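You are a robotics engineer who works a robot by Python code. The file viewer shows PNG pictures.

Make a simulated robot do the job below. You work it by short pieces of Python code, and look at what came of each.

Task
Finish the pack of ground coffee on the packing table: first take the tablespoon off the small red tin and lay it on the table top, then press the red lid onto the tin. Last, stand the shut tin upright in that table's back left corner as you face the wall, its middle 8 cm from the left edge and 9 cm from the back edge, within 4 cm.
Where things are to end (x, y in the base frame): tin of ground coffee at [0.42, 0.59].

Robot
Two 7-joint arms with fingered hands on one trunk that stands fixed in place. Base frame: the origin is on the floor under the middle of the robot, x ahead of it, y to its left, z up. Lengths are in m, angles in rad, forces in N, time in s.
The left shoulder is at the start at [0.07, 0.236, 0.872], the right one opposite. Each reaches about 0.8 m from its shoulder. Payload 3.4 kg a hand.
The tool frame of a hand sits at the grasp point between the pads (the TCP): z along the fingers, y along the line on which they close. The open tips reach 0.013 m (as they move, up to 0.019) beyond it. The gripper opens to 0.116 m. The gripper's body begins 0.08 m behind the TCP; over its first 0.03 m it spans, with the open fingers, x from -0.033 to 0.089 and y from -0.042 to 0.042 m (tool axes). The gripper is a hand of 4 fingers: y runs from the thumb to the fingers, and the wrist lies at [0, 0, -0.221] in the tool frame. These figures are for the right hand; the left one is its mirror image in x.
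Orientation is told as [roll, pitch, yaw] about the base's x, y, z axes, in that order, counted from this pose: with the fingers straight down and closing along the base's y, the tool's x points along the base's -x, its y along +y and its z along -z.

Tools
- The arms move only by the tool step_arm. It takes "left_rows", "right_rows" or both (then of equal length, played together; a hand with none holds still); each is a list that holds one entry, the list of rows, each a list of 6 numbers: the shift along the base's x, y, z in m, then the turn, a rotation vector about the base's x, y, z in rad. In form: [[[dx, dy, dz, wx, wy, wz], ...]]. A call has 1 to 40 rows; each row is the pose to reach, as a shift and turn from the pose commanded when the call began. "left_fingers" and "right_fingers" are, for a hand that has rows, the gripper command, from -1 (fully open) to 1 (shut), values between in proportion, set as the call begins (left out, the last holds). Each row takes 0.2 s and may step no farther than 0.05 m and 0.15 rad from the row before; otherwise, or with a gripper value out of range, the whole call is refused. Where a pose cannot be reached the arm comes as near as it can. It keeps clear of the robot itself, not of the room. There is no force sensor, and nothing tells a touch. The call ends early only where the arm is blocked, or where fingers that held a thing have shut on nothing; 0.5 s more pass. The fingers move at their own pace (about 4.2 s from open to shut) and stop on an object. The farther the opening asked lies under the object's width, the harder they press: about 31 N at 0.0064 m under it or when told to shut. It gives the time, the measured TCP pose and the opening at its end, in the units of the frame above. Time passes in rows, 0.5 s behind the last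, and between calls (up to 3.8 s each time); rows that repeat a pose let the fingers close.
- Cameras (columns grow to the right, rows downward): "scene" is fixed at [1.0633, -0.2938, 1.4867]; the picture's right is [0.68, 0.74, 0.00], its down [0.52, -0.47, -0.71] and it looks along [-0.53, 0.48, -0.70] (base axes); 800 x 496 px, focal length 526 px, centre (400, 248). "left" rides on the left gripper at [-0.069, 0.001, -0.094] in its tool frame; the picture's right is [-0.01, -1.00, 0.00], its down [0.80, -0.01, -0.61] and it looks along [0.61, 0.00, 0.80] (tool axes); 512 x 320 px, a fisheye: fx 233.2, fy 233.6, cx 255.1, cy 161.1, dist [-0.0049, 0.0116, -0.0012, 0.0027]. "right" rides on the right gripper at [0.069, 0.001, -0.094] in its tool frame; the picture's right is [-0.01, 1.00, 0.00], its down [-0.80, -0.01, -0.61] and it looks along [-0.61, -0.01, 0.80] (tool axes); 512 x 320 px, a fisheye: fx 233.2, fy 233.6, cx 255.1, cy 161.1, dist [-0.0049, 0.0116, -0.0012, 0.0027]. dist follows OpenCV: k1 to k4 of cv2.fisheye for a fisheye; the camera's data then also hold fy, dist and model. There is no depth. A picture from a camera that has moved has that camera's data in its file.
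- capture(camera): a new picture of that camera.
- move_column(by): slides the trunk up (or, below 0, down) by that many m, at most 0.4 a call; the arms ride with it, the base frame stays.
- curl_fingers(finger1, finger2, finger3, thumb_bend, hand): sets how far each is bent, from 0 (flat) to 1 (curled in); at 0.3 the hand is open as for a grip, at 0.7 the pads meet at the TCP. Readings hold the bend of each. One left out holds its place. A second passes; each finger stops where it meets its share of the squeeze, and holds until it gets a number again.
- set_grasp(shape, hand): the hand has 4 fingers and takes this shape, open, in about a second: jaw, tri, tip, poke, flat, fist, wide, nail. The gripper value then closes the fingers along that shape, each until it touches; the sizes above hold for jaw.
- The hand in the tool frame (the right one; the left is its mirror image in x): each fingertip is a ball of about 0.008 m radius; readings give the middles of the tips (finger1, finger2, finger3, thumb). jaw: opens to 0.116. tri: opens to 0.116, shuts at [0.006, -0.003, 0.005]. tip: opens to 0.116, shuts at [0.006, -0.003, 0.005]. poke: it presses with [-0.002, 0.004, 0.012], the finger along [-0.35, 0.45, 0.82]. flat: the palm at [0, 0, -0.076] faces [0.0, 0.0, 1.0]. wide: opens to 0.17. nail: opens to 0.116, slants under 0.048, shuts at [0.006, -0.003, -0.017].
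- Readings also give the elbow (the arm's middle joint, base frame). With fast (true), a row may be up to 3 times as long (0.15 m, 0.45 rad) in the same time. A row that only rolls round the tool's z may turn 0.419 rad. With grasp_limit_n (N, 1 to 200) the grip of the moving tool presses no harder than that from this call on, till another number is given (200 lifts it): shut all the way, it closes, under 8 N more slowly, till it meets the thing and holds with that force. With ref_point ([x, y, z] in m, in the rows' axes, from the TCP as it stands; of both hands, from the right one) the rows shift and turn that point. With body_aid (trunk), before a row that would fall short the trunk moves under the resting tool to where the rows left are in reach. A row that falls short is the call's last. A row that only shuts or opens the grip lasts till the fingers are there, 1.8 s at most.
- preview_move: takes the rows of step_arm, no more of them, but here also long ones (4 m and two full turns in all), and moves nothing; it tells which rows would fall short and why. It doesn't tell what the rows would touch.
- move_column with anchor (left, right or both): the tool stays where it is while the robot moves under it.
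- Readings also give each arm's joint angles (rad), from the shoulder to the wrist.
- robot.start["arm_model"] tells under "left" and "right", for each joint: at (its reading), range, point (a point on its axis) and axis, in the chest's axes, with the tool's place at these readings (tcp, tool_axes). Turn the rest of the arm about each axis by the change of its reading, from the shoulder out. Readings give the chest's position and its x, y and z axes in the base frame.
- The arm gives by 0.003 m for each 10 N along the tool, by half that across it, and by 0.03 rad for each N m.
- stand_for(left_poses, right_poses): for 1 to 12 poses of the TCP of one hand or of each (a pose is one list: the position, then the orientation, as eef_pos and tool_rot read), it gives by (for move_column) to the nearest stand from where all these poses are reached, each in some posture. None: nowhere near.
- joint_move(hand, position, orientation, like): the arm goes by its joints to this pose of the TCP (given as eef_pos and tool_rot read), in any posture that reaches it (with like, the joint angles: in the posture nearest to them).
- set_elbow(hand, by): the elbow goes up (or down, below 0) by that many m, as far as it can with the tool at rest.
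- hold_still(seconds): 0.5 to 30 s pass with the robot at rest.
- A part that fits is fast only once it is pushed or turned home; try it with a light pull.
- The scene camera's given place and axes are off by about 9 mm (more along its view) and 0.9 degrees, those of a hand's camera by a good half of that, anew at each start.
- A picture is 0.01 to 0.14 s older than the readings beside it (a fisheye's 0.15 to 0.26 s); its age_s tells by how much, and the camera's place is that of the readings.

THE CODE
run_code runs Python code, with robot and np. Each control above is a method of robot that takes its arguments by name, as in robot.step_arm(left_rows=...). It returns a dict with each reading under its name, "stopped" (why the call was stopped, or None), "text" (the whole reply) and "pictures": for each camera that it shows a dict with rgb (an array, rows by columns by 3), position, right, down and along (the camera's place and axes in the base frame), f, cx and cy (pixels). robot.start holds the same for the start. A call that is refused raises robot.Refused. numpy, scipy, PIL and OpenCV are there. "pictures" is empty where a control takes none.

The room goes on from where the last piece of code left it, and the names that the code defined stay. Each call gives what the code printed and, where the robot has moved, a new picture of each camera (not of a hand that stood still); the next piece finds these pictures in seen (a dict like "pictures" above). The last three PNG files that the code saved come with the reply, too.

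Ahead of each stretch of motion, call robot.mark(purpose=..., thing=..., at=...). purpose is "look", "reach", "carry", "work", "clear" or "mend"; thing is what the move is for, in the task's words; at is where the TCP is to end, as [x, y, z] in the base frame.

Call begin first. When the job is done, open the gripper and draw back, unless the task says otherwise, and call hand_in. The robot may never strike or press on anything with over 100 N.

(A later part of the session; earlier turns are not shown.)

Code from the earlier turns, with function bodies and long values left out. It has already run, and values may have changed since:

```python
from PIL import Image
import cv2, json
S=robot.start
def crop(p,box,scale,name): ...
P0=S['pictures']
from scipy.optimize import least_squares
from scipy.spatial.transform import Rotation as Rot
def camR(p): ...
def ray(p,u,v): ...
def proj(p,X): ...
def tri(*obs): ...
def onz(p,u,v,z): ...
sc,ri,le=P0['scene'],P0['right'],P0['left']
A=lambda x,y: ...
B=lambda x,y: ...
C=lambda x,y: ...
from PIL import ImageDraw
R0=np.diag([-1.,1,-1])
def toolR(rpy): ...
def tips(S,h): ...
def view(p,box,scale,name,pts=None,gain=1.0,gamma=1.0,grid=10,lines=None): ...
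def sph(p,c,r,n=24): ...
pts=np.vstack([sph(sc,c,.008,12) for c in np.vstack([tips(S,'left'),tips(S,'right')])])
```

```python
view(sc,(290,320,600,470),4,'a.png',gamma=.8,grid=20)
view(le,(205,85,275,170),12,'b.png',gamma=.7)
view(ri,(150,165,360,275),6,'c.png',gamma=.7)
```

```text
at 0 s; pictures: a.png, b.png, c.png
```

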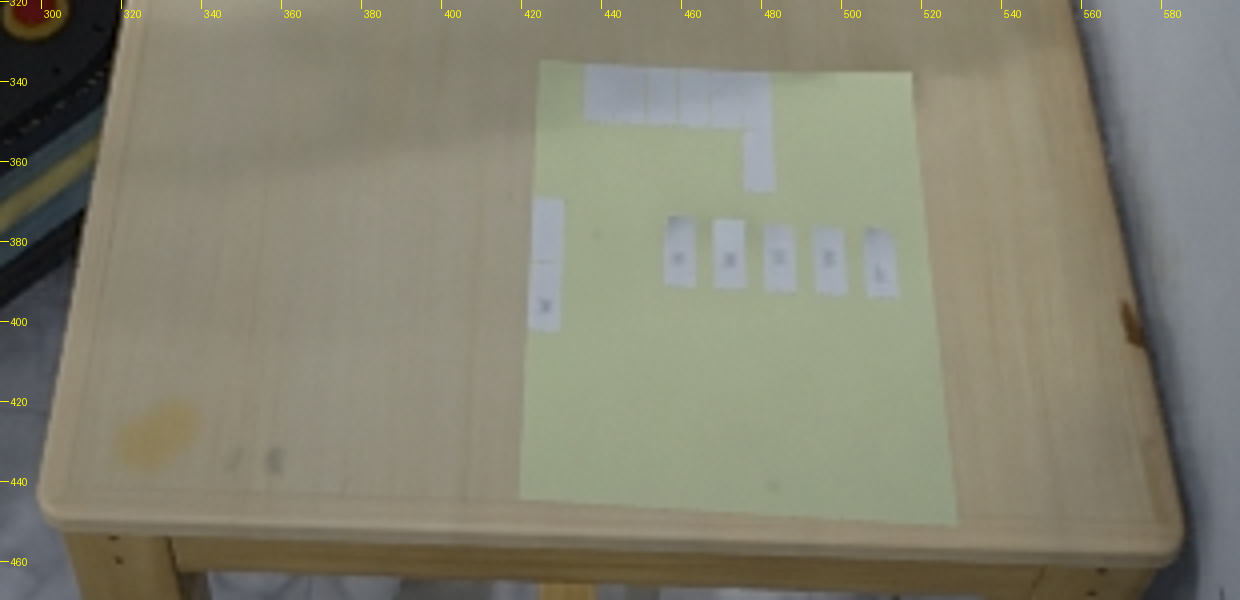

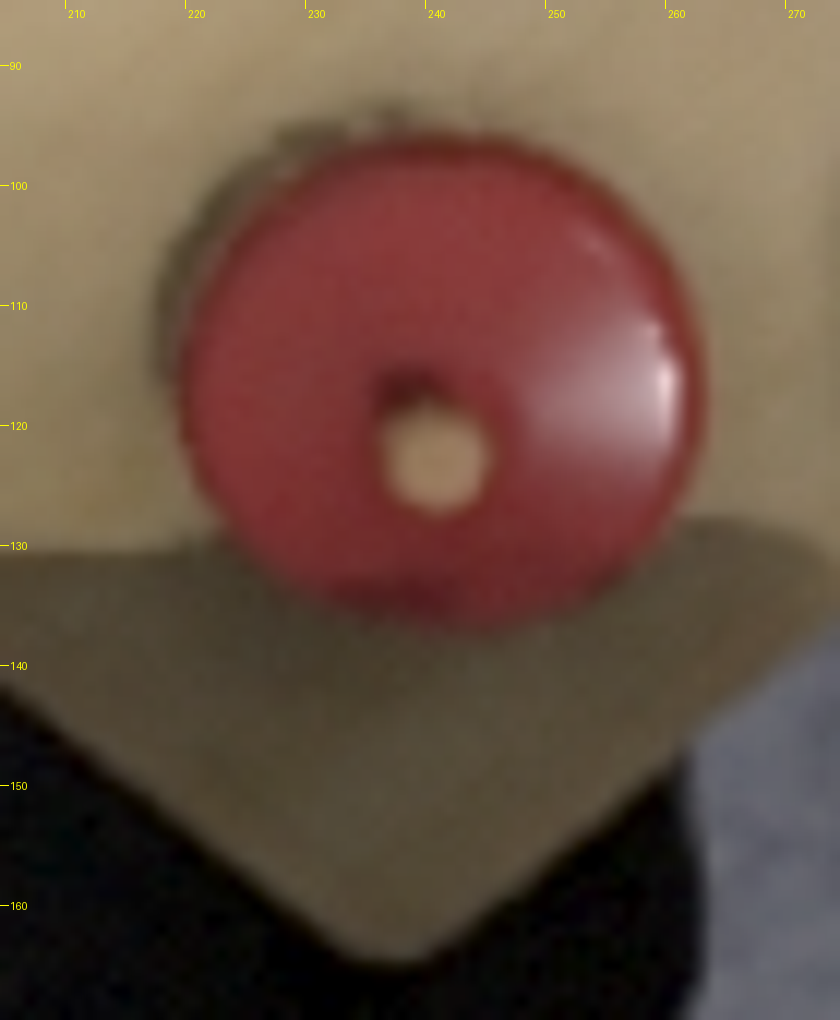

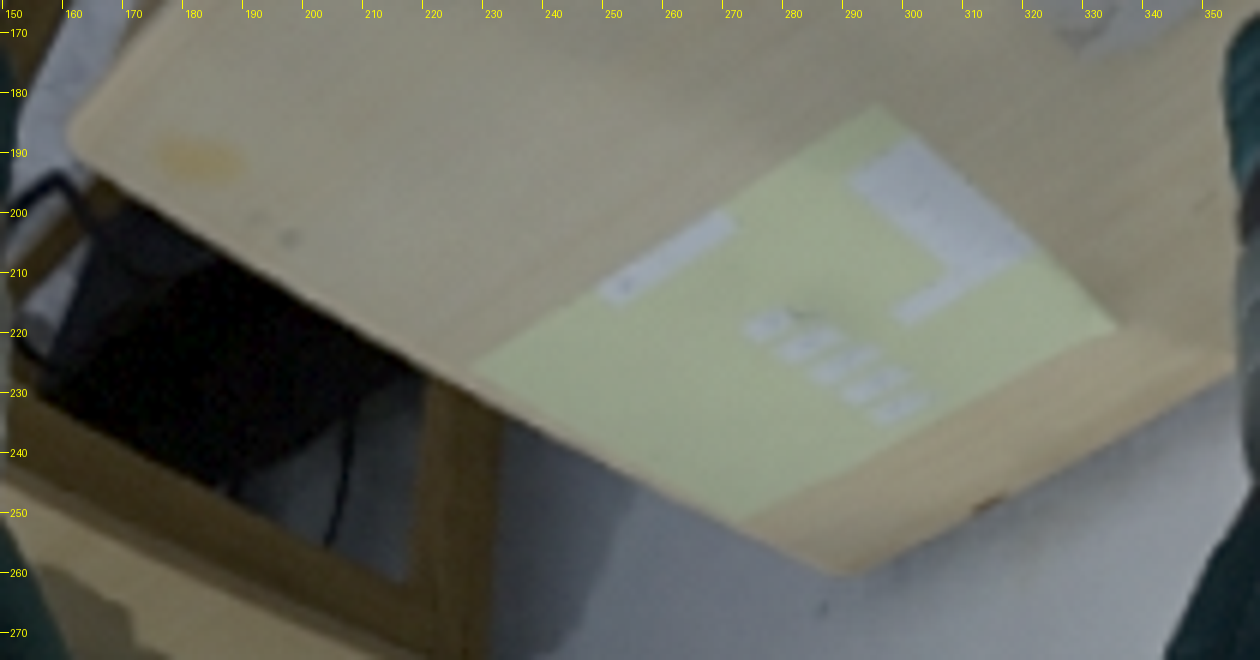

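```python
def Z(box,s): return lambda x,y:(box[0]+(x+.5)/s-.5,box[1]+(y+.5)/s-.5)
V={'s0':(sc,'scene'),'l0':(le,'left'),'r0':(ri,'right')}
PO=[];CO=[];KO=[]
zs=Z((322,150),10);zl=Z((315,0),11);zr=Z((338,15),11)
zs2=Z((290,320),4);zl2=Z((205,85),12);zr2=Z((150,165),6);zs3=Z((230,50),6)
def po(v,n,uv,s=.6): PO.append((v,n,np.array(uv),s))
def co(v,n,z,pts,s=.6): CO.append((v,n,np.array([z(*q) for q in pts]),s))
po('s0','knob',zs(555,157));po('l0','knob',zl2(437,462))
po('s0','neck',zs(372,577),1);po('l0','neck',zl(800,445),1.5);po('r0','neck',zr(535,527),1.5)
po('s0','btip',zs(73,580),1);po('l0','btip',zl(1065,815),2);po('r0','btip',zr(220,103),2)
po('s0','hend',zs(940,602));po('r0','hend',zr(908,1087),1)
po('s0','T_bean1',zs(1162,673),.4);po('r0','T_bean1',zr(1037,835),.4)
for n,a,b in [('T_p1',(540,60),(877,103)),('T_p2',(912,72),(1118,327)),('T_p3',(957,525),(738,520)),('T_p4',(519,498),(468,370)),('T_spot',(274,461),(290,238)),('T_stain',(158,436),(200,162)),('T_lab',(545,305),(625,287))]:
    po('s0',n,zs2(*a));po('r0',n,zr2(*b))
co('s0','rim',zs,[(345,620),(385,672),(430,693),(495,704),(565,697),(640,668),(685,615),(645,502),(590,483),(535,475),(460,483),(400,512)])
co('l0','rim',zl,[(385,100),(350,190),(346,260),(358,350),(382,410),(430,482),(520,550),(630,576),(720,564),(880,410),(908,280),(895,170),(850,75),(778,5)])
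co('r0','rim',zr,[(395,580),(378,650),(383,760),(420,870),(490,940),(600,968),(700,948),(860,785),(895,690),(893,590),(860,480),(790,398),(690,365),(620,369)])
co('s0','base',zs,[(378,955),(410,997),(470,1024),(530,1031),(600,1020),(660,988),(695,945)])
co('l0','base',zl,[(165,30),(120,95),(100,180),(112,265),(150,345)],1)
co('r0','base',zr,[(150,325),(105,390),(86,470),(92,550)],1)
co('l0','lid',zl2,[(180,380),(205,270),(280,178),(360,140),(440,130),(540,150),(630,210),(690,300),(709,400),(685,505),(620,585),(540,625),(460,635),(350,615),(260,565),(200,485)],.8)
co('s0','lid',zs,[(406,235),(430,165),(490,130),(620,122),(680,160),(712,220),(690,280),(630,322),(555,338),(480,325),(430,290)],1.5)
tl,tr=tips(S,'left'),tips(S,'right')
for X in np.vstack([tl,tr]): print(proj(sc,X)[0])
obs=[(1141,151),(1221,188),(853,283),(930,325),(500,670),(581,727),(108,870),(185,931)]
for q in obs:
    uv=np.array(zs3(*q)); allt=np.vstack([tl,tr]); i=np.argmin(np.linalg.norm(proj(sc,allt)+[6,2.5]-uv,axis=1)); KO.append(('s0',allt[i],uv,.8))
def corr(p,c):
    q=dict(p);R=camR(p);q['position']=np.array(p['position'])+R@c[:3];R=R@Rot.from_rotvec(c[3:]).as_matrix()
    q['right'],q['down'],q['along']=R.T;return q
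TH=np.linspace(0,2*np.pi,121)
def circ(c,r): return np.array(c)+r*np.stack([np.cos(TH),np.sin(TH),0*TH],1)
def polyd(P,pts):
    a=P[:-1];d=P[1:]-a;w=pts[:,None]-a;t=np.clip((w*d).sum(2)/((d*d).sum(1)+1e-12),0,1);e=w-t[...,None]*d
    D=np.linalg.norm(e,axis=2);i=D.argmin(1);k=np.arange(len(pts))
    return D[k,i]*np.sign(d[i,0]*e[k,i,1]-d[i,1]*e[k,i,0])
par={'scene':np.zeros(6),'left':np.zeros(6),'right':np.zeros(6),'h':np.array([.69]),'tin':np.array([.41,.225,.79,.036]),'lid':np.array([.225,.39,.70,.038])}
def getcirc(n,q):
    if n=='rim': return circ(q['tin'][:3],q['tin'][3])
    if n=='base': return circ([*q['tin'][:2],q['h'][0]+.001],q['tin'][3])
    return circ(q[n][:3],q[n][3])
EXTRA=[]
def solve(verbose=True):
    for v,n,uv,s in PO:
        if n not in par: 
            ob=[(V[v2][0],*uv2) for v2,n2,uv2,_ in PO if n2==n]
            par[n]=tri(*ob)[0] if len(ob)>1 and not n.startswith('T_') else onz(*ob[0],par['h'][0])
    for v in V:
        if V[v][1]!='scene' and 'v_'+v not in par: par['v_'+v]=np.zeros(6)
    keys=list(par);ix=np.cumsum([0]+[len(par[k]) for k in keys])
    un=lambda x:{k:x[ix[i]:ix[i+1]] for i,k in enumerate(keys)}
    def res(x,rep=False):
        q=un(x);C={v:corr(p,q[c]+(q['v_'+v] if c!='scene' else 0)) for v,(p,c) in V.items()};r=[]
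        r.append(('ps',q['scene']/[.006,.006,.012,.01,.01,.01]))
        for h in('left','right'): r.append(('p'+h,q[h]/[.0035,.0035,.007,.006,.006,.006]))
        for k in keys:
            if k.startswith('v_'): r.append((k,q[k]/[.0005,.0005,.0005,.002,.002,.002]))
            if k.startswith('T_'): r.append((k,np.array([(q[k][2]-q['h'][0]-(.003 if 'bean' in k else 0))/.0007])))
        for v,n,uv,s in PO: r.append((v+n,(proj(C[v],q[n])[0]-uv)/s))
        for v,X,uv,s in KO: r.append((v+'K',(proj(C[v],X)[0]-uv)/s))
        for v,n,pts,s in CO: r.append((v+n,polyd(proj(C[v],getcirc(n,q)),pts)/s))
        for f in EXTRA: r+=f(q,C)
        if rep: return r,C
        return np.concatenate([b for a,b in r])
    o=least_squares(res,np.concatenate([par[k] for k in keys]),x_scale=.003,loss='soft_l1',f_scale=2)
    par.update(un(o.x));sd=un(np.sqrt(np.diag(np.linalg.pinv(o.jac.T@o.jac))))
    r,C=res(o.x,True)
    if verbose:
        for k in keys:
            if not k.startswith(('v_','T_','F_')): print(k,par[k],'+-',sd[k])
        print([(a,np.round(np.abs(b).max(),1)) for a,b in r if np.abs(b).max()>1.8])
    return C
CC=solve()
```

```text
[428.2039  80.247 ]
[415.6297  73.7913]
[366.5614  94.8696]
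[379.2805 102.2113]
[307.8103 158.2567]
[320.3774 168.2618]
[253.3315 200.5639]
[240.665  190.3329]
scene [ 0.0001 -0.0014  0.0003  0.0014 -0.0134  0.0141] +- [0.0042 0.0035 0.0041 0.0036 0.0042 0.0034]
left [ 0.0026 -0.0022  0.0075  0.      0.0062  0.0018] +- [0.0028 0.0021 0.0033 0.0051 0.0056 0.0048]
right [ 0.0015 -0.0008  0.0086  0.0107 -0.0002  0.0059] +- [0.0019 0.0029 0.0015 0.0044 0.0038 0.0039]
h [0.6999] +- [0.0032]
tin [0.4059 0.2171 0.7932 0.0367] +- [0.0024 0.002  0.0026 0.0003]
lid [0.2226 0.3821 0.7032 0.0408] +- [0.0042 0.0033 0.0047 0.0007]
knob [0.2226 0.382  0.7243] +- [0.0043 0.0034 0.0048]
neck [0.3894 0.1947 0.7982] +- [0.0027 0.0023 0.0032]
btip [0.3508 0.1482 0.8023] +- [0.003  0.0024 0.0035]
hend [0.4596 0.2861 0.7808] +- [0.0025 0.0028 0.0032]
[('r0T_p2', np.float64(2.3))]
at 0 s; pictures: none, as the robot has not moved
```

```python
ax=par['hend']-par['btip'];ax[2]=0;ax/=np.linalg.norm(ax);nr=np.array([-ax[1],ax[0],0]);print('yaw',np.arctan2(ax[1],ax[0]))
c0=par['tin'][:3];print('offset from tin centre',(par['neck']-c0)@nr,(par['hend']-c0)@nr,(par['btip']-c0)@nr)
def onpl(p,uv,P,n):
    o,d=ray(p,*uv);return o+d*((P-o)@n)/(d@n)
for q in [(73,580),(372,577),(420,567),(470,560),(530,556),(590,556),(650,562),(710,570),(780,580),(850,591),(910,600),(940,602)]:
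    X=onpl(CC['s0'],zs(*q),par['hend'],nr);print('s',round((X-c0)@ax,4),X)
for a,b in [((510,552),(562,510)),((610,655),(652,615)),((700,780),(755,735)),((765,895),(830,830)),((820,990),(890,925)),((855,1055),(932,1005))]:
    m=(np.array(a)+b)/2;X=onpl(CC['r0'],zr(*m),par['hend'],nr)
    w=(onz(CC['r0'],*zr(*a),X[2])-onz(CC['r0'],*zr(*b),X[2]))@nr
    print('r',round((X-c0)@ax,4),X,w)
yw=np.arctan2(ax[1],ax[0])
print(robot.stand_for(right_poses=[[.42,.235,.80,0,0,yw],[.42,.235,.87,0,0,yw],[.62,.04,.715,0,0,yw],[.5,0,.88,0,0,yw]],left_poses=[[.2226,.382,.715,0,0,0],[.406,.217,.80,0,0,0],[.406,.217,.86,0,0,0],[.42,.59,.78,0,0,0],[.42,.59,.9,0,0,0]])['text'])
print(robot.preview_move(right_rows=[[[.01,.195,-.09,0,0,yw],[.01,.195,-.16,0,0,yw],[.01,.195,-.11,0,0,yw],[.21,0,-.15,0,0,yw],[.21,0,-.245,0,0,yw]]])['text'])
# top-down map of the table
def ortho(p,x0,x1,y0,y1,z,res=.001):
    xs=np.arange(x1,x0,-res);ys=np.arange(y1,y0,-res);X,Y=np.meshgrid(xs,ys,indexing='ij')
    uv=proj(p,np.stack([X.ravel(),Y.ravel(),np.full(X.size,z)],1)).reshape(*X.shape,2).astype(np.float32)
    im=Image.fromarray(cv2.remap(np.asarray(p['rgb']).astype(np.uint8),uv[...,0],uv[...,1],cv2.INTER_CUBIC));d=ImageDraw.Draw(im)
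    g=.1 if res>=.0005 else .02
    for x in np.arange(np.ceil(x0/g)*g,x1,g):
        for y in np.arange(np.ceil(y0/g)*g,y1,g):
            a,b=(y1-y)/res,(x1-x)/res;d.ellipse([a-1,b-1,a+1,b+1],fill=(0,255,0));d.text((a+2,b),'%.2f,%.2f'%(x,y),fill=(0,255,0))
    return im
ortho(CC['s0'],.05,1.05,-.2,.8,.70).save('a.png')
```

```text
yaw 0.9026790406367402
offset from tin centre -0.0008903815461931993 0.0006020796877135814 0.0006020796877135775
s -0.0893 [0.3501 0.1473 0.8016]
s -0.0289 [0.3875 0.1948 0.7974]
s -0.019 [0.3937 0.2026 0.7993]
s -0.0087 [0.4001 0.2106 0.8003]
s 0.0036 [0.4077 0.2203 0.8003]
s 0.0158 [0.4152 0.2299 0.7993]
s 0.028 [0.4228 0.2394 0.7967]
s 0.0402 [0.4303 0.249  0.7936]
s 0.0545 [0.4392 0.2603 0.7898]
s 0.0689 [0.4482 0.2716 0.7856]
s 0.0814 [0.4559 0.2813 0.7822]
s 0.0876 [0.4597 0.2862 0.7811]
r -0.0221 [0.3917 0.2001 0.7899] -0.008140361117009404
r -0.0075 [0.4008 0.2116 0.7958] -0.007080475572440074
r 0.0118 [0.4127 0.2267 0.7987] -0.008949236753116586
r 0.0311 [0.4247 0.2419 0.7974] -0.011831610582443475
r 0.0507 [0.4369 0.2573 0.7947] -0.01285072411016574
r 0.068 [0.4476 0.2709 0.7906] -0.013018946976360678
by: None
right hand would fall short: row 1, 2, 3, 4, 5 (row 1: the arm would meet the robot's body; short by 0.132 m and 0.559 rad; no clear posture reaches the last pose from here; it does with the tool turned by [0.419, -0.332, 0.0] rad about the base axes; with body_aid the robot looks for a place from which the rows are in reach)
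right fingertips at the last pose, as now bent (base frame): [[0.555, 0.065, 0.71], [0.578, 0.095, 0.71], [0.682, 0.013, 0.711], [0.658, -0.017, 0.71]]
at 0 s; pictures: scene, a.png
```

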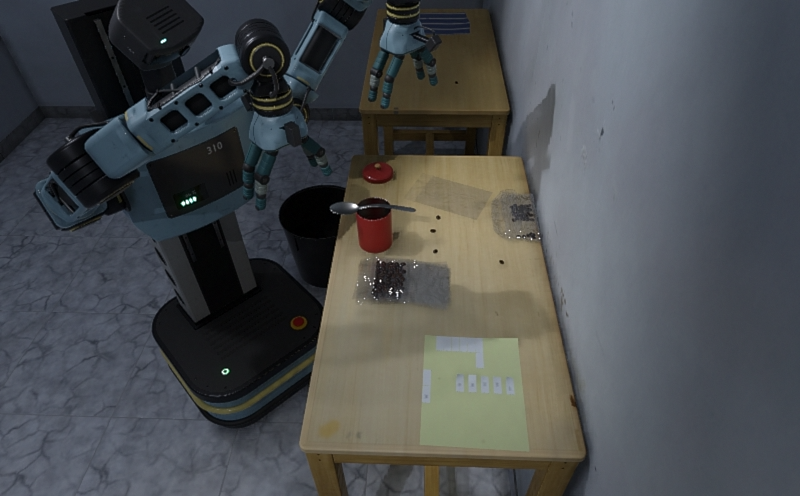

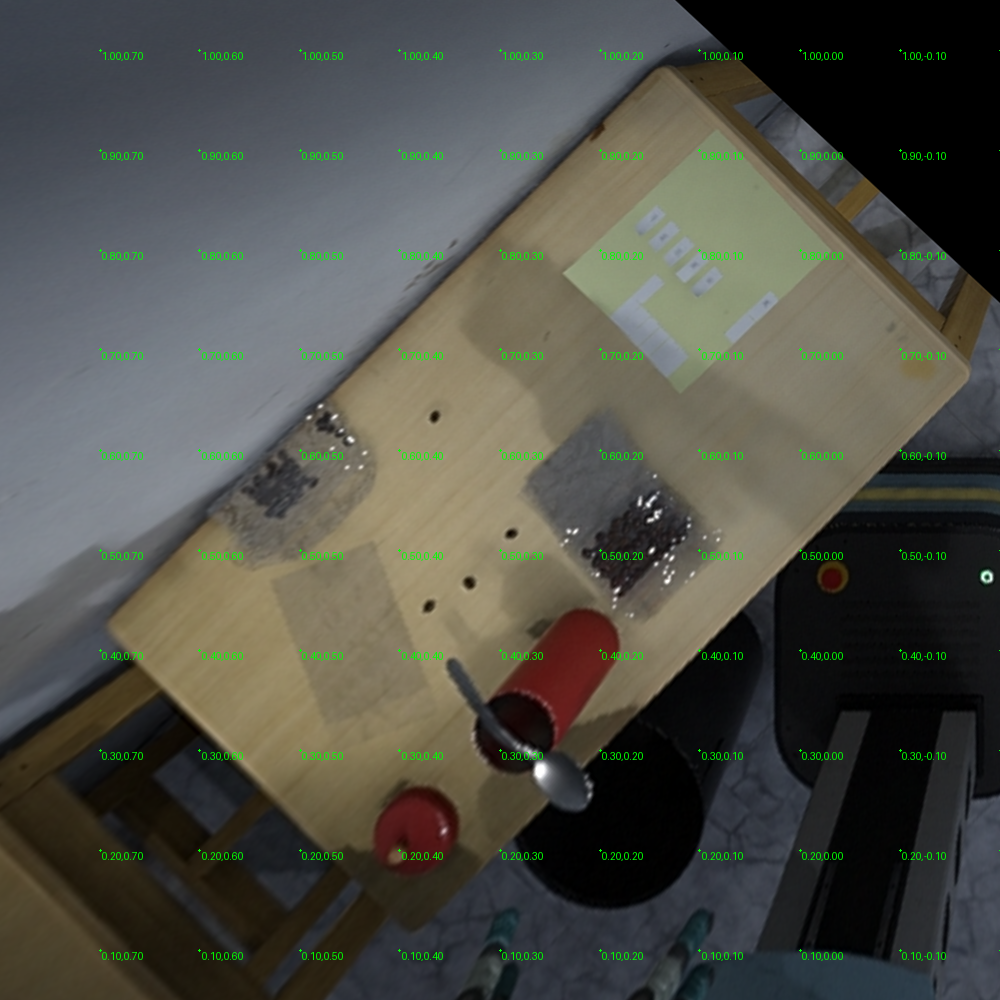

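```python
for nm,ps in [('spoon',[[.42,.235,.80,0,0,yw],[.42,.235,.87,0,0,yw]]),('spoon2',[[.42,.235,.80,0,0,yw-np.pi],[.42,.235,.87,0,0,yw-np.pi]]),('lay',[[.35,.33,.715,0,0,yw]]),('lid',[[.2226,.382,.715,0,0,0],[.2226,.382,.83,0,0,0]]),('tin',[[.406,.217,.77,0,0,0],[.406,.217,.86,0,0,0]]),('goal',[[.42,.59,.77,0,0,0],[.42,.59,.87,0,0,0]])]:
    print(nm,'L',robot.stand_for(left_poses=ps)['text'],'R',robot.stand_for(right_poses=ps)['text'])
L0=np.array(S['left_eef_pos'])
def pv(way,p0=None,y0=0):
    p0=L0 if p0 is None else p0
    return robot.preview_move(left_rows=[[[*(np.array(w[:3])-p0),0,0,w[3]-y0] for w in way]])['text']
for y in (yw,yw-np.pi):
    print(pv([[.41,.27,.88,y],[.42,.235,.80,y],[.42,.235,.84,y],[.35,.33,.82,y],[.35,.33,.715,y],[.35,.33,.77,y],[.2226,.382,.77,y],[.2226,.382,.715,y],[.2226,.382,.83,y],[.406,.217,.84,y],[.406,.217,.77,y],[.406,.217,.82,y],[.42,.59,.82,y],[.42,.59,.77,y],[.42,.59,.87,y]]))
```

```text
spoon L by: 0.0 R by: None
spoon2 L by: 0.0 R by: None
lay L by: 0.0 R by: None
lid L by: -0.1 R by: None
tin L by: 0.0 R by: None
goal L by: 0.2 R by: None
left hand would fall short: row 8, 10, 11, 12 (row 8: joint 4 at its end (1 is at the shoulder); short by 0.036 m and 0.0 rad; another posture of the arm reaches the last pose; with body_aid the robot looks for a place from which the rows are in reach)
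left fingertips at the last pose, as now bent (base frame): [[0.379, 0.646, 0.866], [0.356, 0.616, 0.866], [0.46, 0.535, 0.866], [0.483, 0.564, 0.866]]
left hand would fall short: row 7, 8, 9, 10 (row 7: joint 1, 6 at its end (1 is at the shoulder); short by 0.033 m and 0.0 rad; another posture of the arm reaches the last pose; with body_aid the robot looks for a place from which the rows are in reach)
left fingertips at the last pose, as now bent (base frame): [[0.46, 0.535, 0.866], [0.483, 0.564, 0.866], [0.379, 0.646, 0.866], [0.356, 0.616, 0.866]]
at 0 s; pictures: scene
```

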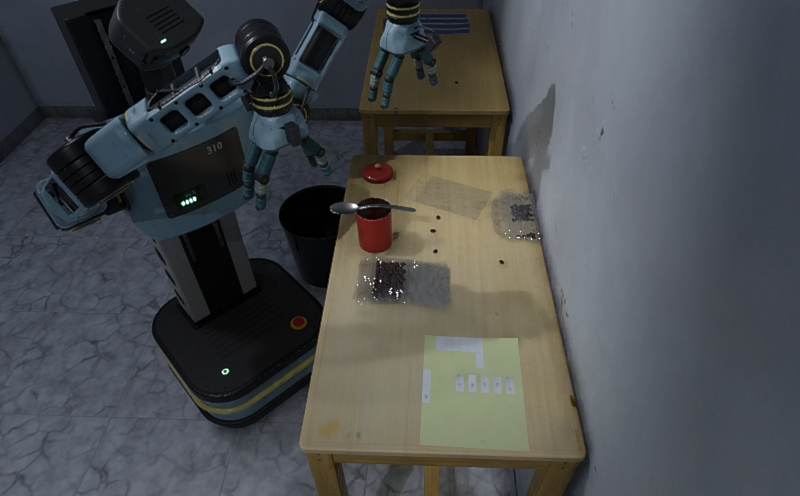

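```python
y=yw-np.pi
way=[[*L0,0],[.40,.26,.88,y],[.42,.235,.80,y],[.42,.235,.84,y],[.34,.33,.82,y],[.34,.33,.715,y],[.34,.33,.77,y],[.2226,.382,.76,y],[.2226,.382,.712,y],[.2226,.382,.75,y],[.32,.29,.83,y],[.406,.217,.84,y],[.406,.217,.77,y],[.406,.217,.82,y],[.42,.59,.82,y],[.42,.59,.77,y],[.42,.59,.87,y],[.35,.45,.9,y]]
for dz in (.2,.25,.3,.35):
    print(dz,pv([[w[0],w[1],w[2]-dz,w[3]] for w in way]).split('\n')[0])
print(robot.stand_for(left_poses=[[*w[:3],0,0,w[3]] for w in [way[i] for i in (1,2,5,7,8,10,11,12,14,15,16)]])['text'])
```

```text
0.2 left hand would fall short: row 8, 11 (row 8: joint 4 at its end (1 is at the shoulder); short by 0.011 m and 0.0 rad; another posture of the arm reaches the last pose; with body_aid the robot looks for a place from which the rows are in reach)
0.25 every row is in reach
0.3 every row is in reach
0.35 every row is in reach
by: 0.3
at 0 s; pictures: scene
```

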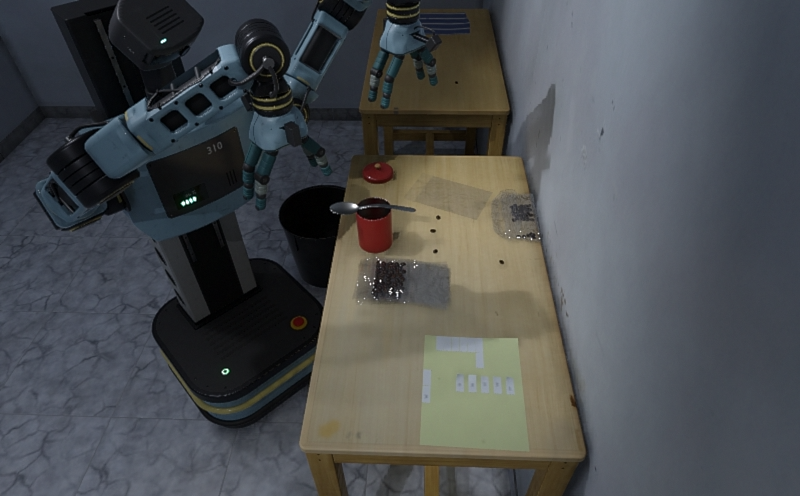

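```python
robot.mark(purpose='reach',thing='tablespoon',at=[.423,.239,.797])
r=robot.move_column(by=.30,anchor='left');print(r['text'])
```

```text
t: 5.1
left_eef_pos: [0.3422, 0.3638, 0.9842]
left_tool_rot: [-0.001, 0.0, 0.0]
left_width: 0.116
left_shape: jaw
left_bend: [0.3, 0.3, 0.3, 0.3]
left_fingertips: [[-0.0188, 0.066, 0.0052], [0.0185, 0.0662, 0.0048], [0.0196, -0.0658, 0.0052], [-0.0186, -0.066, 0.0054]]
left_joint angles: [0.356, 1.862, -0.344, 2.251, 1.801, -1.421, 2.135]
left_elbow: [0.0707, 0.501, 1.2471]
right_eef_pos: [0.4093, 0.0404, 1.2591]
right_tool_rot: [-0.003, 0.003, 0.003]
right_width: 0.1158
right_shape: jaw
right_bend: [0.3, 0.3, 0.3, 0.3]
right_fingertips: [[0.0186, 0.0662, 0.0043], [-0.0194, 0.0651, 0.0049], [-0.0181, -0.0657, 0.0045], [0.0193, -0.0666, 0.0051]]
right_joint angles: [2.22, -0.017, -1.41, 1.004, 2.086, -2.009, -0.379]
right_elbow: [0.2858, -0.2005, 1.3391]
trunk travel left (down, up): [-0.679, 0.261]
chest position: [0.0018, 0.0017, 1.1716]
chest axes: [[1.0, 0.0, -0.002], [0.0, 1.0, -0.0016], [0.002, 0.0016, 1.0]]
at 5 s; pictures: scene, right
```

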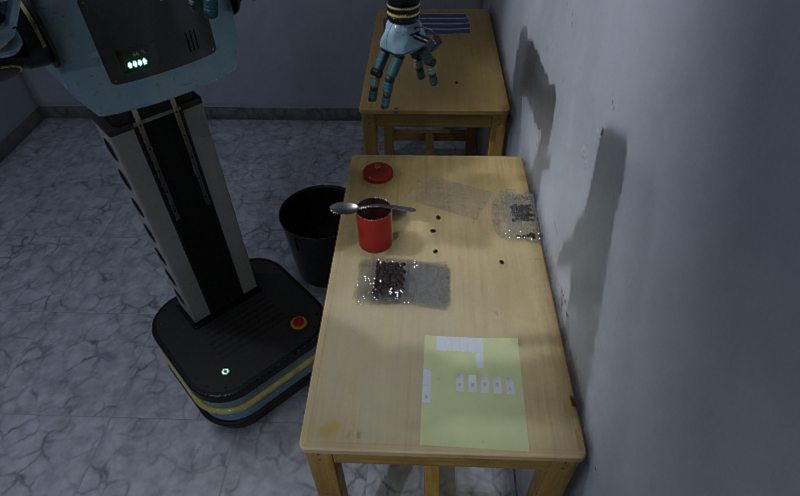

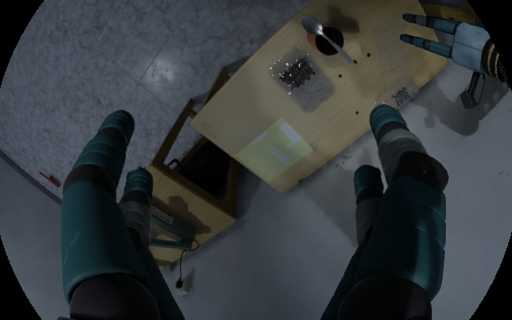

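```python
V['r1']=(seen['right'],'right'); s1=seen['scene']
from scipy.interpolate import CubicSpline, PchipInterpolator
from scipy.spatial.transform import Slerp
cmd={'p':np.array(r['left_eef_pos']),'R':Rot.from_euler('xyz',[0,0,0])}
G=lambda w:float(np.clip(1-2*w/.116,-1,1))
def plan(way,R1=None,step=.03,astep=.14,nmin=2,rspan=(0,1),ease=.6):
    P=np.vstack([cmd['p'],np.atleast_2d(way)]);R1=cmd['R'] if R1 is None else R1
    d=np.r_[0,np.cumsum(np.linalg.norm(np.diff(P,axis=0),axis=1)+1e-9)];f=PchipInterpolator(d/d[-1],P)
    rv=(R1*cmd['R'].inv()).as_rotvec()
    for n in range(nmin,41):
        t=np.arange(n+1)/n;u=t-ease*np.sin(2*np.pi*t)/(2*np.pi)
        X=f(u);a=np.clip(((u+t)/2-rspan[0])/(rspan[1]-rspan[0]),0,1)
        if np.linalg.norm(np.diff(X,axis=0),axis=1).max()<=step and np.diff(a).max()*np.linalg.norm(rv)<=astep: break
    return [[*map(float,X[i]-P[0]),*map(float,rv*a[i])] for i in range(1,n+1)],P[-1],R1
def show(r):
    print('t',r['t'],'stopped',r['stopped']);print('pos',r['left_eef_pos'],'cmd',cmd['p'],'rot',r['left_tool_rot'],cmd['R'].as_euler('xyz'))
    print('w',r['left_width'],r['left_bend'],r['left_fingertips']);print('q',r['left_joint angles'],r['left_elbow'])
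    known=('t:','left_','right_','trunk','chest')
    for l in r['text'].split('\n'):
        if not l.startswith(known): print('>>',l)
def go(way,R1=None,fingers=None,limit=None,**k):
    rows,p,R1=plan(way,R1,**k);kw={}
    if fingers is not None: kw['left_fingers']=fingers
    if limit is not None: kw['grasp_limit_n']=limit
    r=robot.step_arm(left_rows=[rows],**kw);cmd['p']=p;cmd['R']=R1;show(r);return r
Ry=Rot.from_euler('z',yw-np.pi);Rs=Rot.from_rotvec(nr*.17)*Ry
up=Rs.apply([0,0,1]);gp=np.array([*(c0+ax*.028)[:2],.798]);pre=gp+up*.045
rows,_,_=plan([pre],Rs,astep=.149);print(len(rows));t=robot.preview_move(left_rows=[rows])['text'];print(t)
if t.startswith('every'):
    r=go([pre],Rs,fingers=G(.026),astep=.149)
```

```text
20
every row is in reach
left fingertips at the last pose, as now bent (base frame): [[0.467, 0.189, 0.842], [0.49, 0.219, 0.835], [0.386, 0.3, 0.835], [0.363, 0.271, 0.842]]
t 10.5 stopped None
pos [0.4274, 0.2446, 0.8432] cmd [0.428  0.2451 0.8424] rot [-0.002, -0.169, -2.241] [ 0.     -0.17   -2.2389]
w 0.0262 [0.61, 0.61, 0.61, 0.61] [[-0.0194, 0.0219, 0.0046], [0.0196, 0.0204, 0.0044], [0.0196, -0.0206, 0.0039], [-0.0199, -0.0209, 0.0048]]
q [0.606, 0.895, -0.71, 1.845, 1.218, -1.723, 0.012] [0.1928, 0.4364, 1.0312]
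>> left joints allow a turn about the tool's z of: [2.967, -3.142]
at 11 s; pictures: scene, left
```

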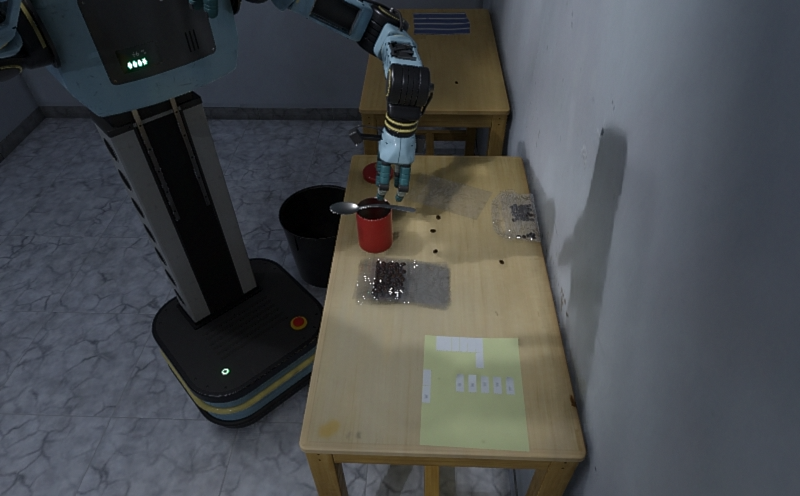

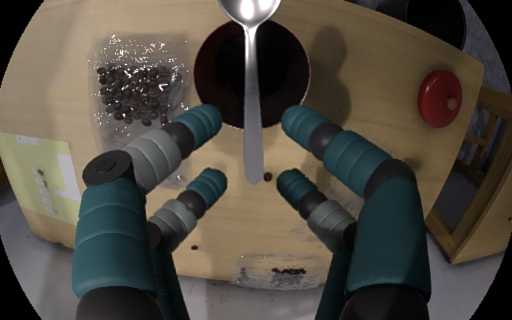

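```python
l1=seen['left'];s2=seen['scene'];V['l1']=(l1,'left');RD={'l1':r}
c1=corr(l1,par['left']);cs=corr(s2,par['scene'])
view(l1,(180,0,325,195),6,'a.png',gamma=.6,pts=np.vstack([proj(c1,getcirc('rim',par))[::4],proj(c1,[par['hend'],par['neck'],par['T_bean1']])]))
view(l1,(0,0,512,320),3,'b.png',gamma=.7,grid=20,pts=np.vstack([proj(c1,getcirc('lid',par))[::6],proj(c1,[par[k] for k in par if k.startswith('T_') or k=='knob'])]+[sph(c1,c,.008) for c in tips(r,'left')]))
view(s2,(322,150,447,260),10,'c.png',gamma=.7,pts=np.vstack([sph(cs,c,.008,12) for c in tips(r,'left')]))
```

```text
at 11 s; pictures: a.png, b.png, c.png
```

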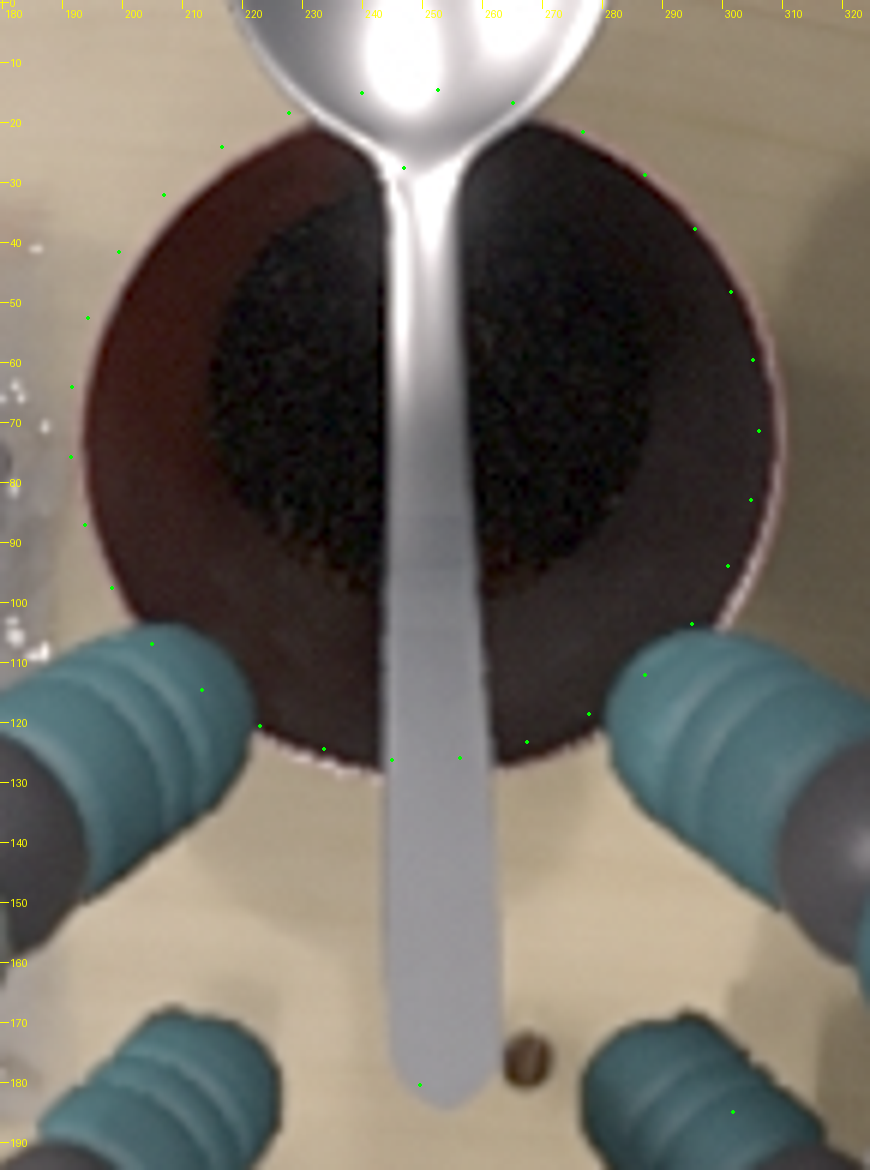

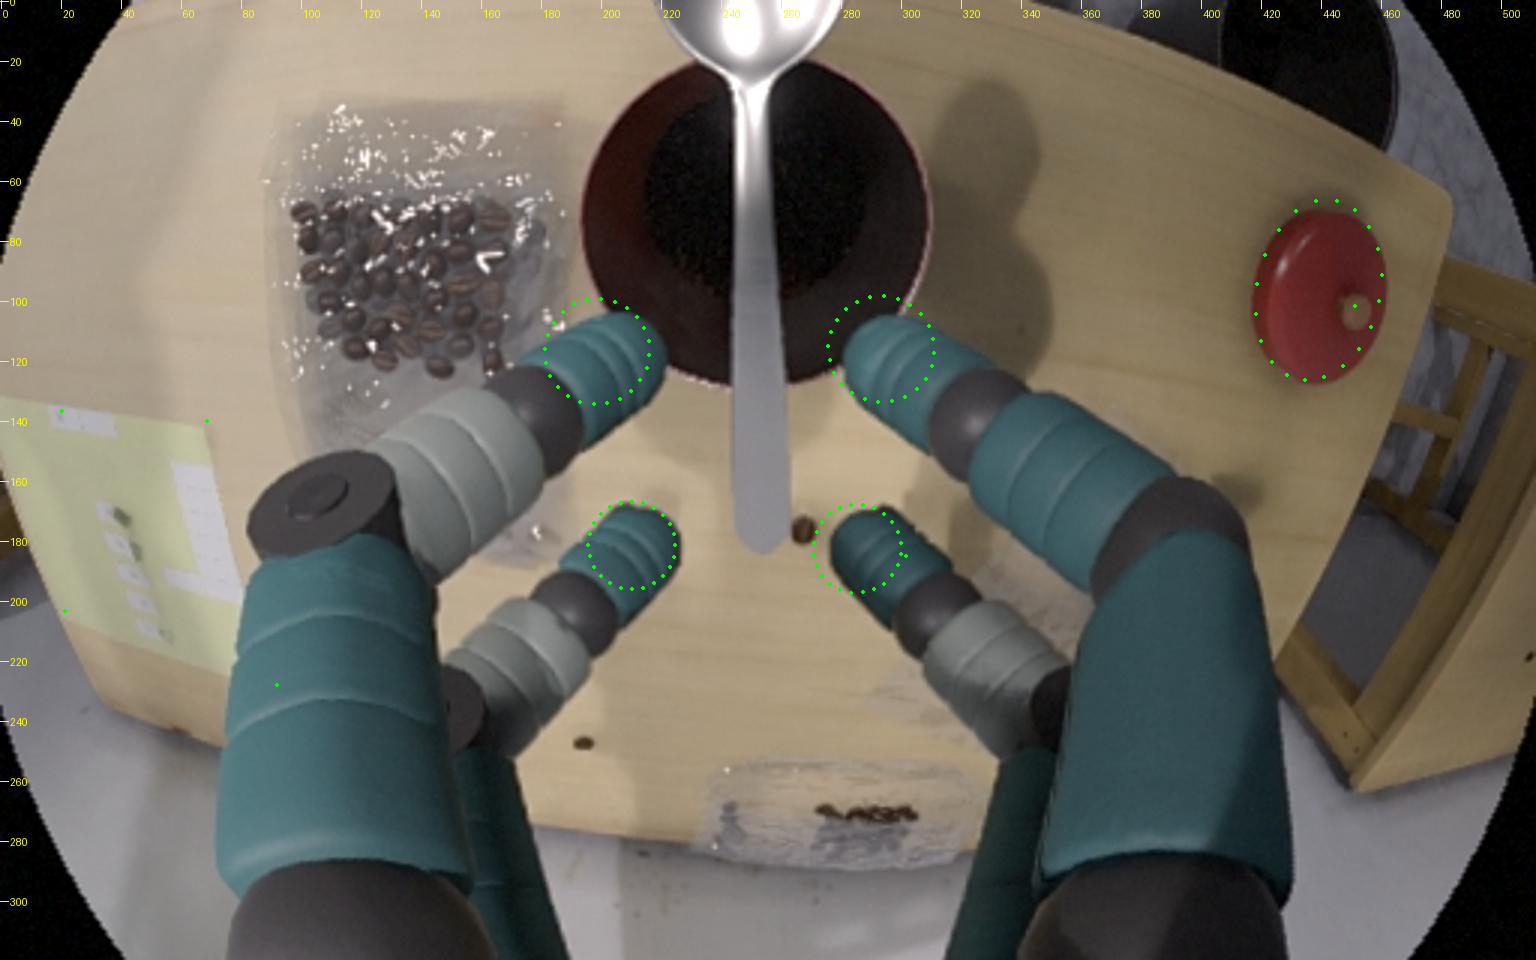

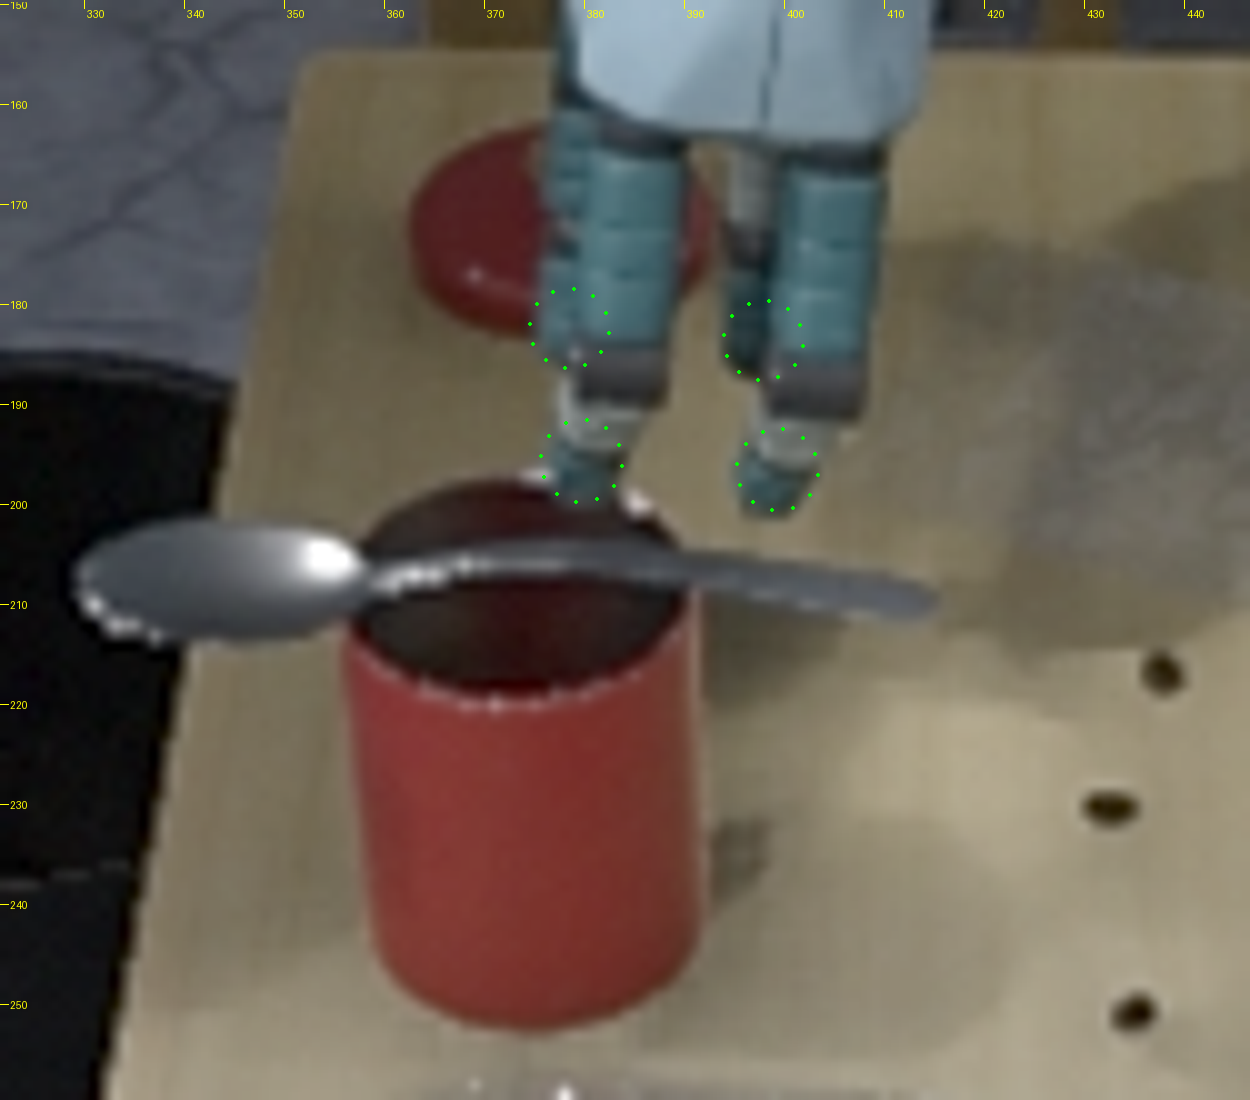

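```python
za=Z((180,0),6);zb=Z((0,0),3)
co('l1','rim',za,[(300,122),(215,170),(150,235),(105,320),(82,420),(88,510),(125,605),(270,742),(345,771),(510,768),(590,737),(725,615),(765,530),(783,430),(768,320),(725,238),(660,176),(590,135),(545,120)])
po('l1','hend',za(447,1110),1);po('l1','neck',za(424,180),2);po('l1','knob',zb(1355,312))
po('l1','T_p1',zb(205,427),.8);po('l1','T_lab',zb(62,416),.8);po('l1','T_p3',zb(63,617),1)
def blob(p,u,v,rad=5):
    a=np.asarray(p['rgb']).astype(float).mean(2);u0,v0=int(round(u)),int(round(v));w=a[v0-rad:v0+rad+1,u0-rad:u0+rad+1]
    bg=np.median(np.r_[w[0],w[-1],w[:,0],w[:,-1]]);m=np.clip(bg*.85-w,0,None);yy,xx=np.mgrid[-rad:rad+1,-rad:rad+1]
    return np.array([u0+(m*xx).sum()/m.sum(),v0+(m*yy).sum()/m.sum()])
po('s0','T_bean2',blob(sc,432.6,230.3),.4);po('s0','T_bean3',blob(sc,435,251),.4);po('s0','T_bean4',blob(sc,501,262),.4)
po('l1','T_bean2',za(526,1060),.5);po('l1','T_bean4',blob(l1,194,247),.4)
r1=V['r1'][0]
for n,q in [('T_bean1',(369,55)),('T_bean2',(355,62.5)),('T_bean3',(340,75)),('T_bean4',(357,112))]:
    if n!='T_bean2': po('r1',n,blob(r1,*q,rad=4),.4)
Rt=toolR(r['left_tool_rot']);pe=np.array(r['left_eef_pos'])
KO.append(('l1',pe+Rt@[-.019,0,.005],np.array([251.4,119.5]),2.5));KO.append(('l1',pe+Rt@[.019,0,.005],np.array([251.5,182]),2.5))
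tt=tips(r,'left');print(proj(cs,tt))
for q in [(582,470),(772,479),(760,340)]:
    uv=np.array(zs(*q));KO.append(('s0',tt[np.argmin(np.linalg.norm(proj(cs,tt)-uv,axis=1))],uv,.7))
CC=solve()
ax=par['hend']-par['neck'];ax[2]=0;ax/=np.linalg.norm(ax);nr=np.array([-ax[1],ax[0],0]);print('yaw',np.arctan2(ax[1],ax[0]));c0=par['tin'][:3]
print('off',(par['neck']-c0)@nr,'TCP',(pe-c0)@ax,(pe-c0)@nr)
for q in [(73,580),(372,577),(420,567),(470,560),(530,556),(590,556),(650,562),(710,570),(780,580),(850,591),(910,600),(940,602)]:
    X=onpl(CC['s0'],zs(*q),par['hend'],nr);print('s',round((X-c0)@ax,4),X,'tool',(X-pe)@Rt)
```

```text
[[379.6945 195.6494]
 [399.3193 196.5143]
 [397.902  183.607 ]
 [378.4754 182.395 ]]
scene [-0.0033 -0.0031  0.0013  0.0005 -0.0094  0.0115] +- [0.0035 0.0029 0.0034 0.003  0.0032 0.0026]
left [ 0.0007 -0.0029  0.0094  0.0029  0.0097  0.0046] +- [0.0008 0.0009 0.0012 0.0031 0.0031 0.0033]
right [ 0.002  -0.0007  0.0088  0.0101  0.0011  0.0065] +- [0.0016 0.0016 0.0012 0.0031 0.0031 0.0034]
h [0.7002] +- [0.0014]
tin [0.4061 0.2181 0.7934 0.0367] +- [0.0005 0.0005 0.001  0.0002]
lid [0.2249 0.382  0.7045 0.0403] +- [0.0019 0.0011 0.003  0.0005]
knob [0.2251 0.3821 0.7251] +- [0.0017 0.0014 0.0023]
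neck [0.3896 0.1959 0.7982] +- [0.001 0.001 0.002]
btip [0.3509 0.1492 0.8021] +- [0.0018 0.0017 0.0025]
hend [0.4592 0.2885 0.7807] +- [0.0009 0.0012 0.0018]
[('s0T_p2', np.float64(1.8)), ('r0T_p2', np.float64(2.4)), ('l1rim', np.float64(2.1))]
yaw 0.9265396425577253
off -0.00017932097848633976 TCP 0.03401270948811921 -0.0011025030691928616
s -0.089 [0.3528 0.1468 0.8038] tool [-0.1147  0.0024  0.0595]
s -0.0289 [0.3889 0.1949 0.7987] tool [-0.0545  0.0008  0.0544]
s -0.019 [0.3948 0.2028 0.8004] tool [-0.0451  0.0006  0.0511]
s -0.0088 [0.401  0.2109 0.8012] tool [-0.0351  0.0003  0.0486]
s 0.0035 [0.4083 0.2207 0.8011] tool [-0.023  -0.      0.0467]
s 0.0157 [0.4156 0.2305 0.7999] tool [-0.0108 -0.0004  0.0458]
s 0.0279 [0.423  0.2402 0.7971] tool [ 0.0017 -0.0007  0.0465]
s 0.0401 [0.4303 0.25   0.7938] tool [ 0.0143 -0.001   0.0477]
s 0.0545 [0.4389 0.2615 0.7897] tool [ 0.0291 -0.0014  0.0493]
s 0.0689 [0.4476 0.2731 0.7853] tool [ 0.0441 -0.0017  0.0512]
s 0.0814 [0.4551 0.2831 0.7816] tool [ 0.057  -0.002   0.0527]
s 0.0877 [0.4589 0.2881 0.7805] tool [ 0.0634 -0.0022  0.0528]
at 11 s; pictures: none, as the robot has not moved
```

```python
yw=np.arctan2(ax[1],ax[0]);Ry=Rot.from_euler('z',yw-np.pi);Rs=Rot.from_rotvec(nr*.2)*Ry
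gp=np.array([*(c0+ax*.0305)[:2],.7995])
robot.mark(purpose='reach',thing='tablespoon',at=gp.tolist())
r=go([gp],Rs,step=.015)
s3=robot.capture(camera='scene')['pictures']['scene'];l2=robot.capture(camera='left')['pictures']['left']
view(s3,(322,150,447,260),8,'c.png',gamma=.7)
view(l2,(150,20,360,250),4,'a.png',gamma=.7)
```

```text
t 11.9 stopped None
pos [0.4235, 0.2417, 0.7999] cmd [0.4244 0.2425 0.7995] rot [0.001, -0.202, -2.212] [ 0.     -0.2    -2.2151]
w 0.0262 [0.61, 0.61, 0.61, 0.61] [[-0.0194, 0.0219, 0.0046], [0.0196, 0.0204, 0.0044], [0.0196, -0.0206, 0.0039], [-0.0199, -0.0209, 0.0048]]
q [0.539, 0.873, -0.737, 1.775, 1.183, -1.625, -0.014] [0.1851, 0.4323, 1.0181]
>> left joints allow a turn about the tool's z of: [2.967, -3.316]
at 12 s; pictures: scene, left, c.png, a.png
```

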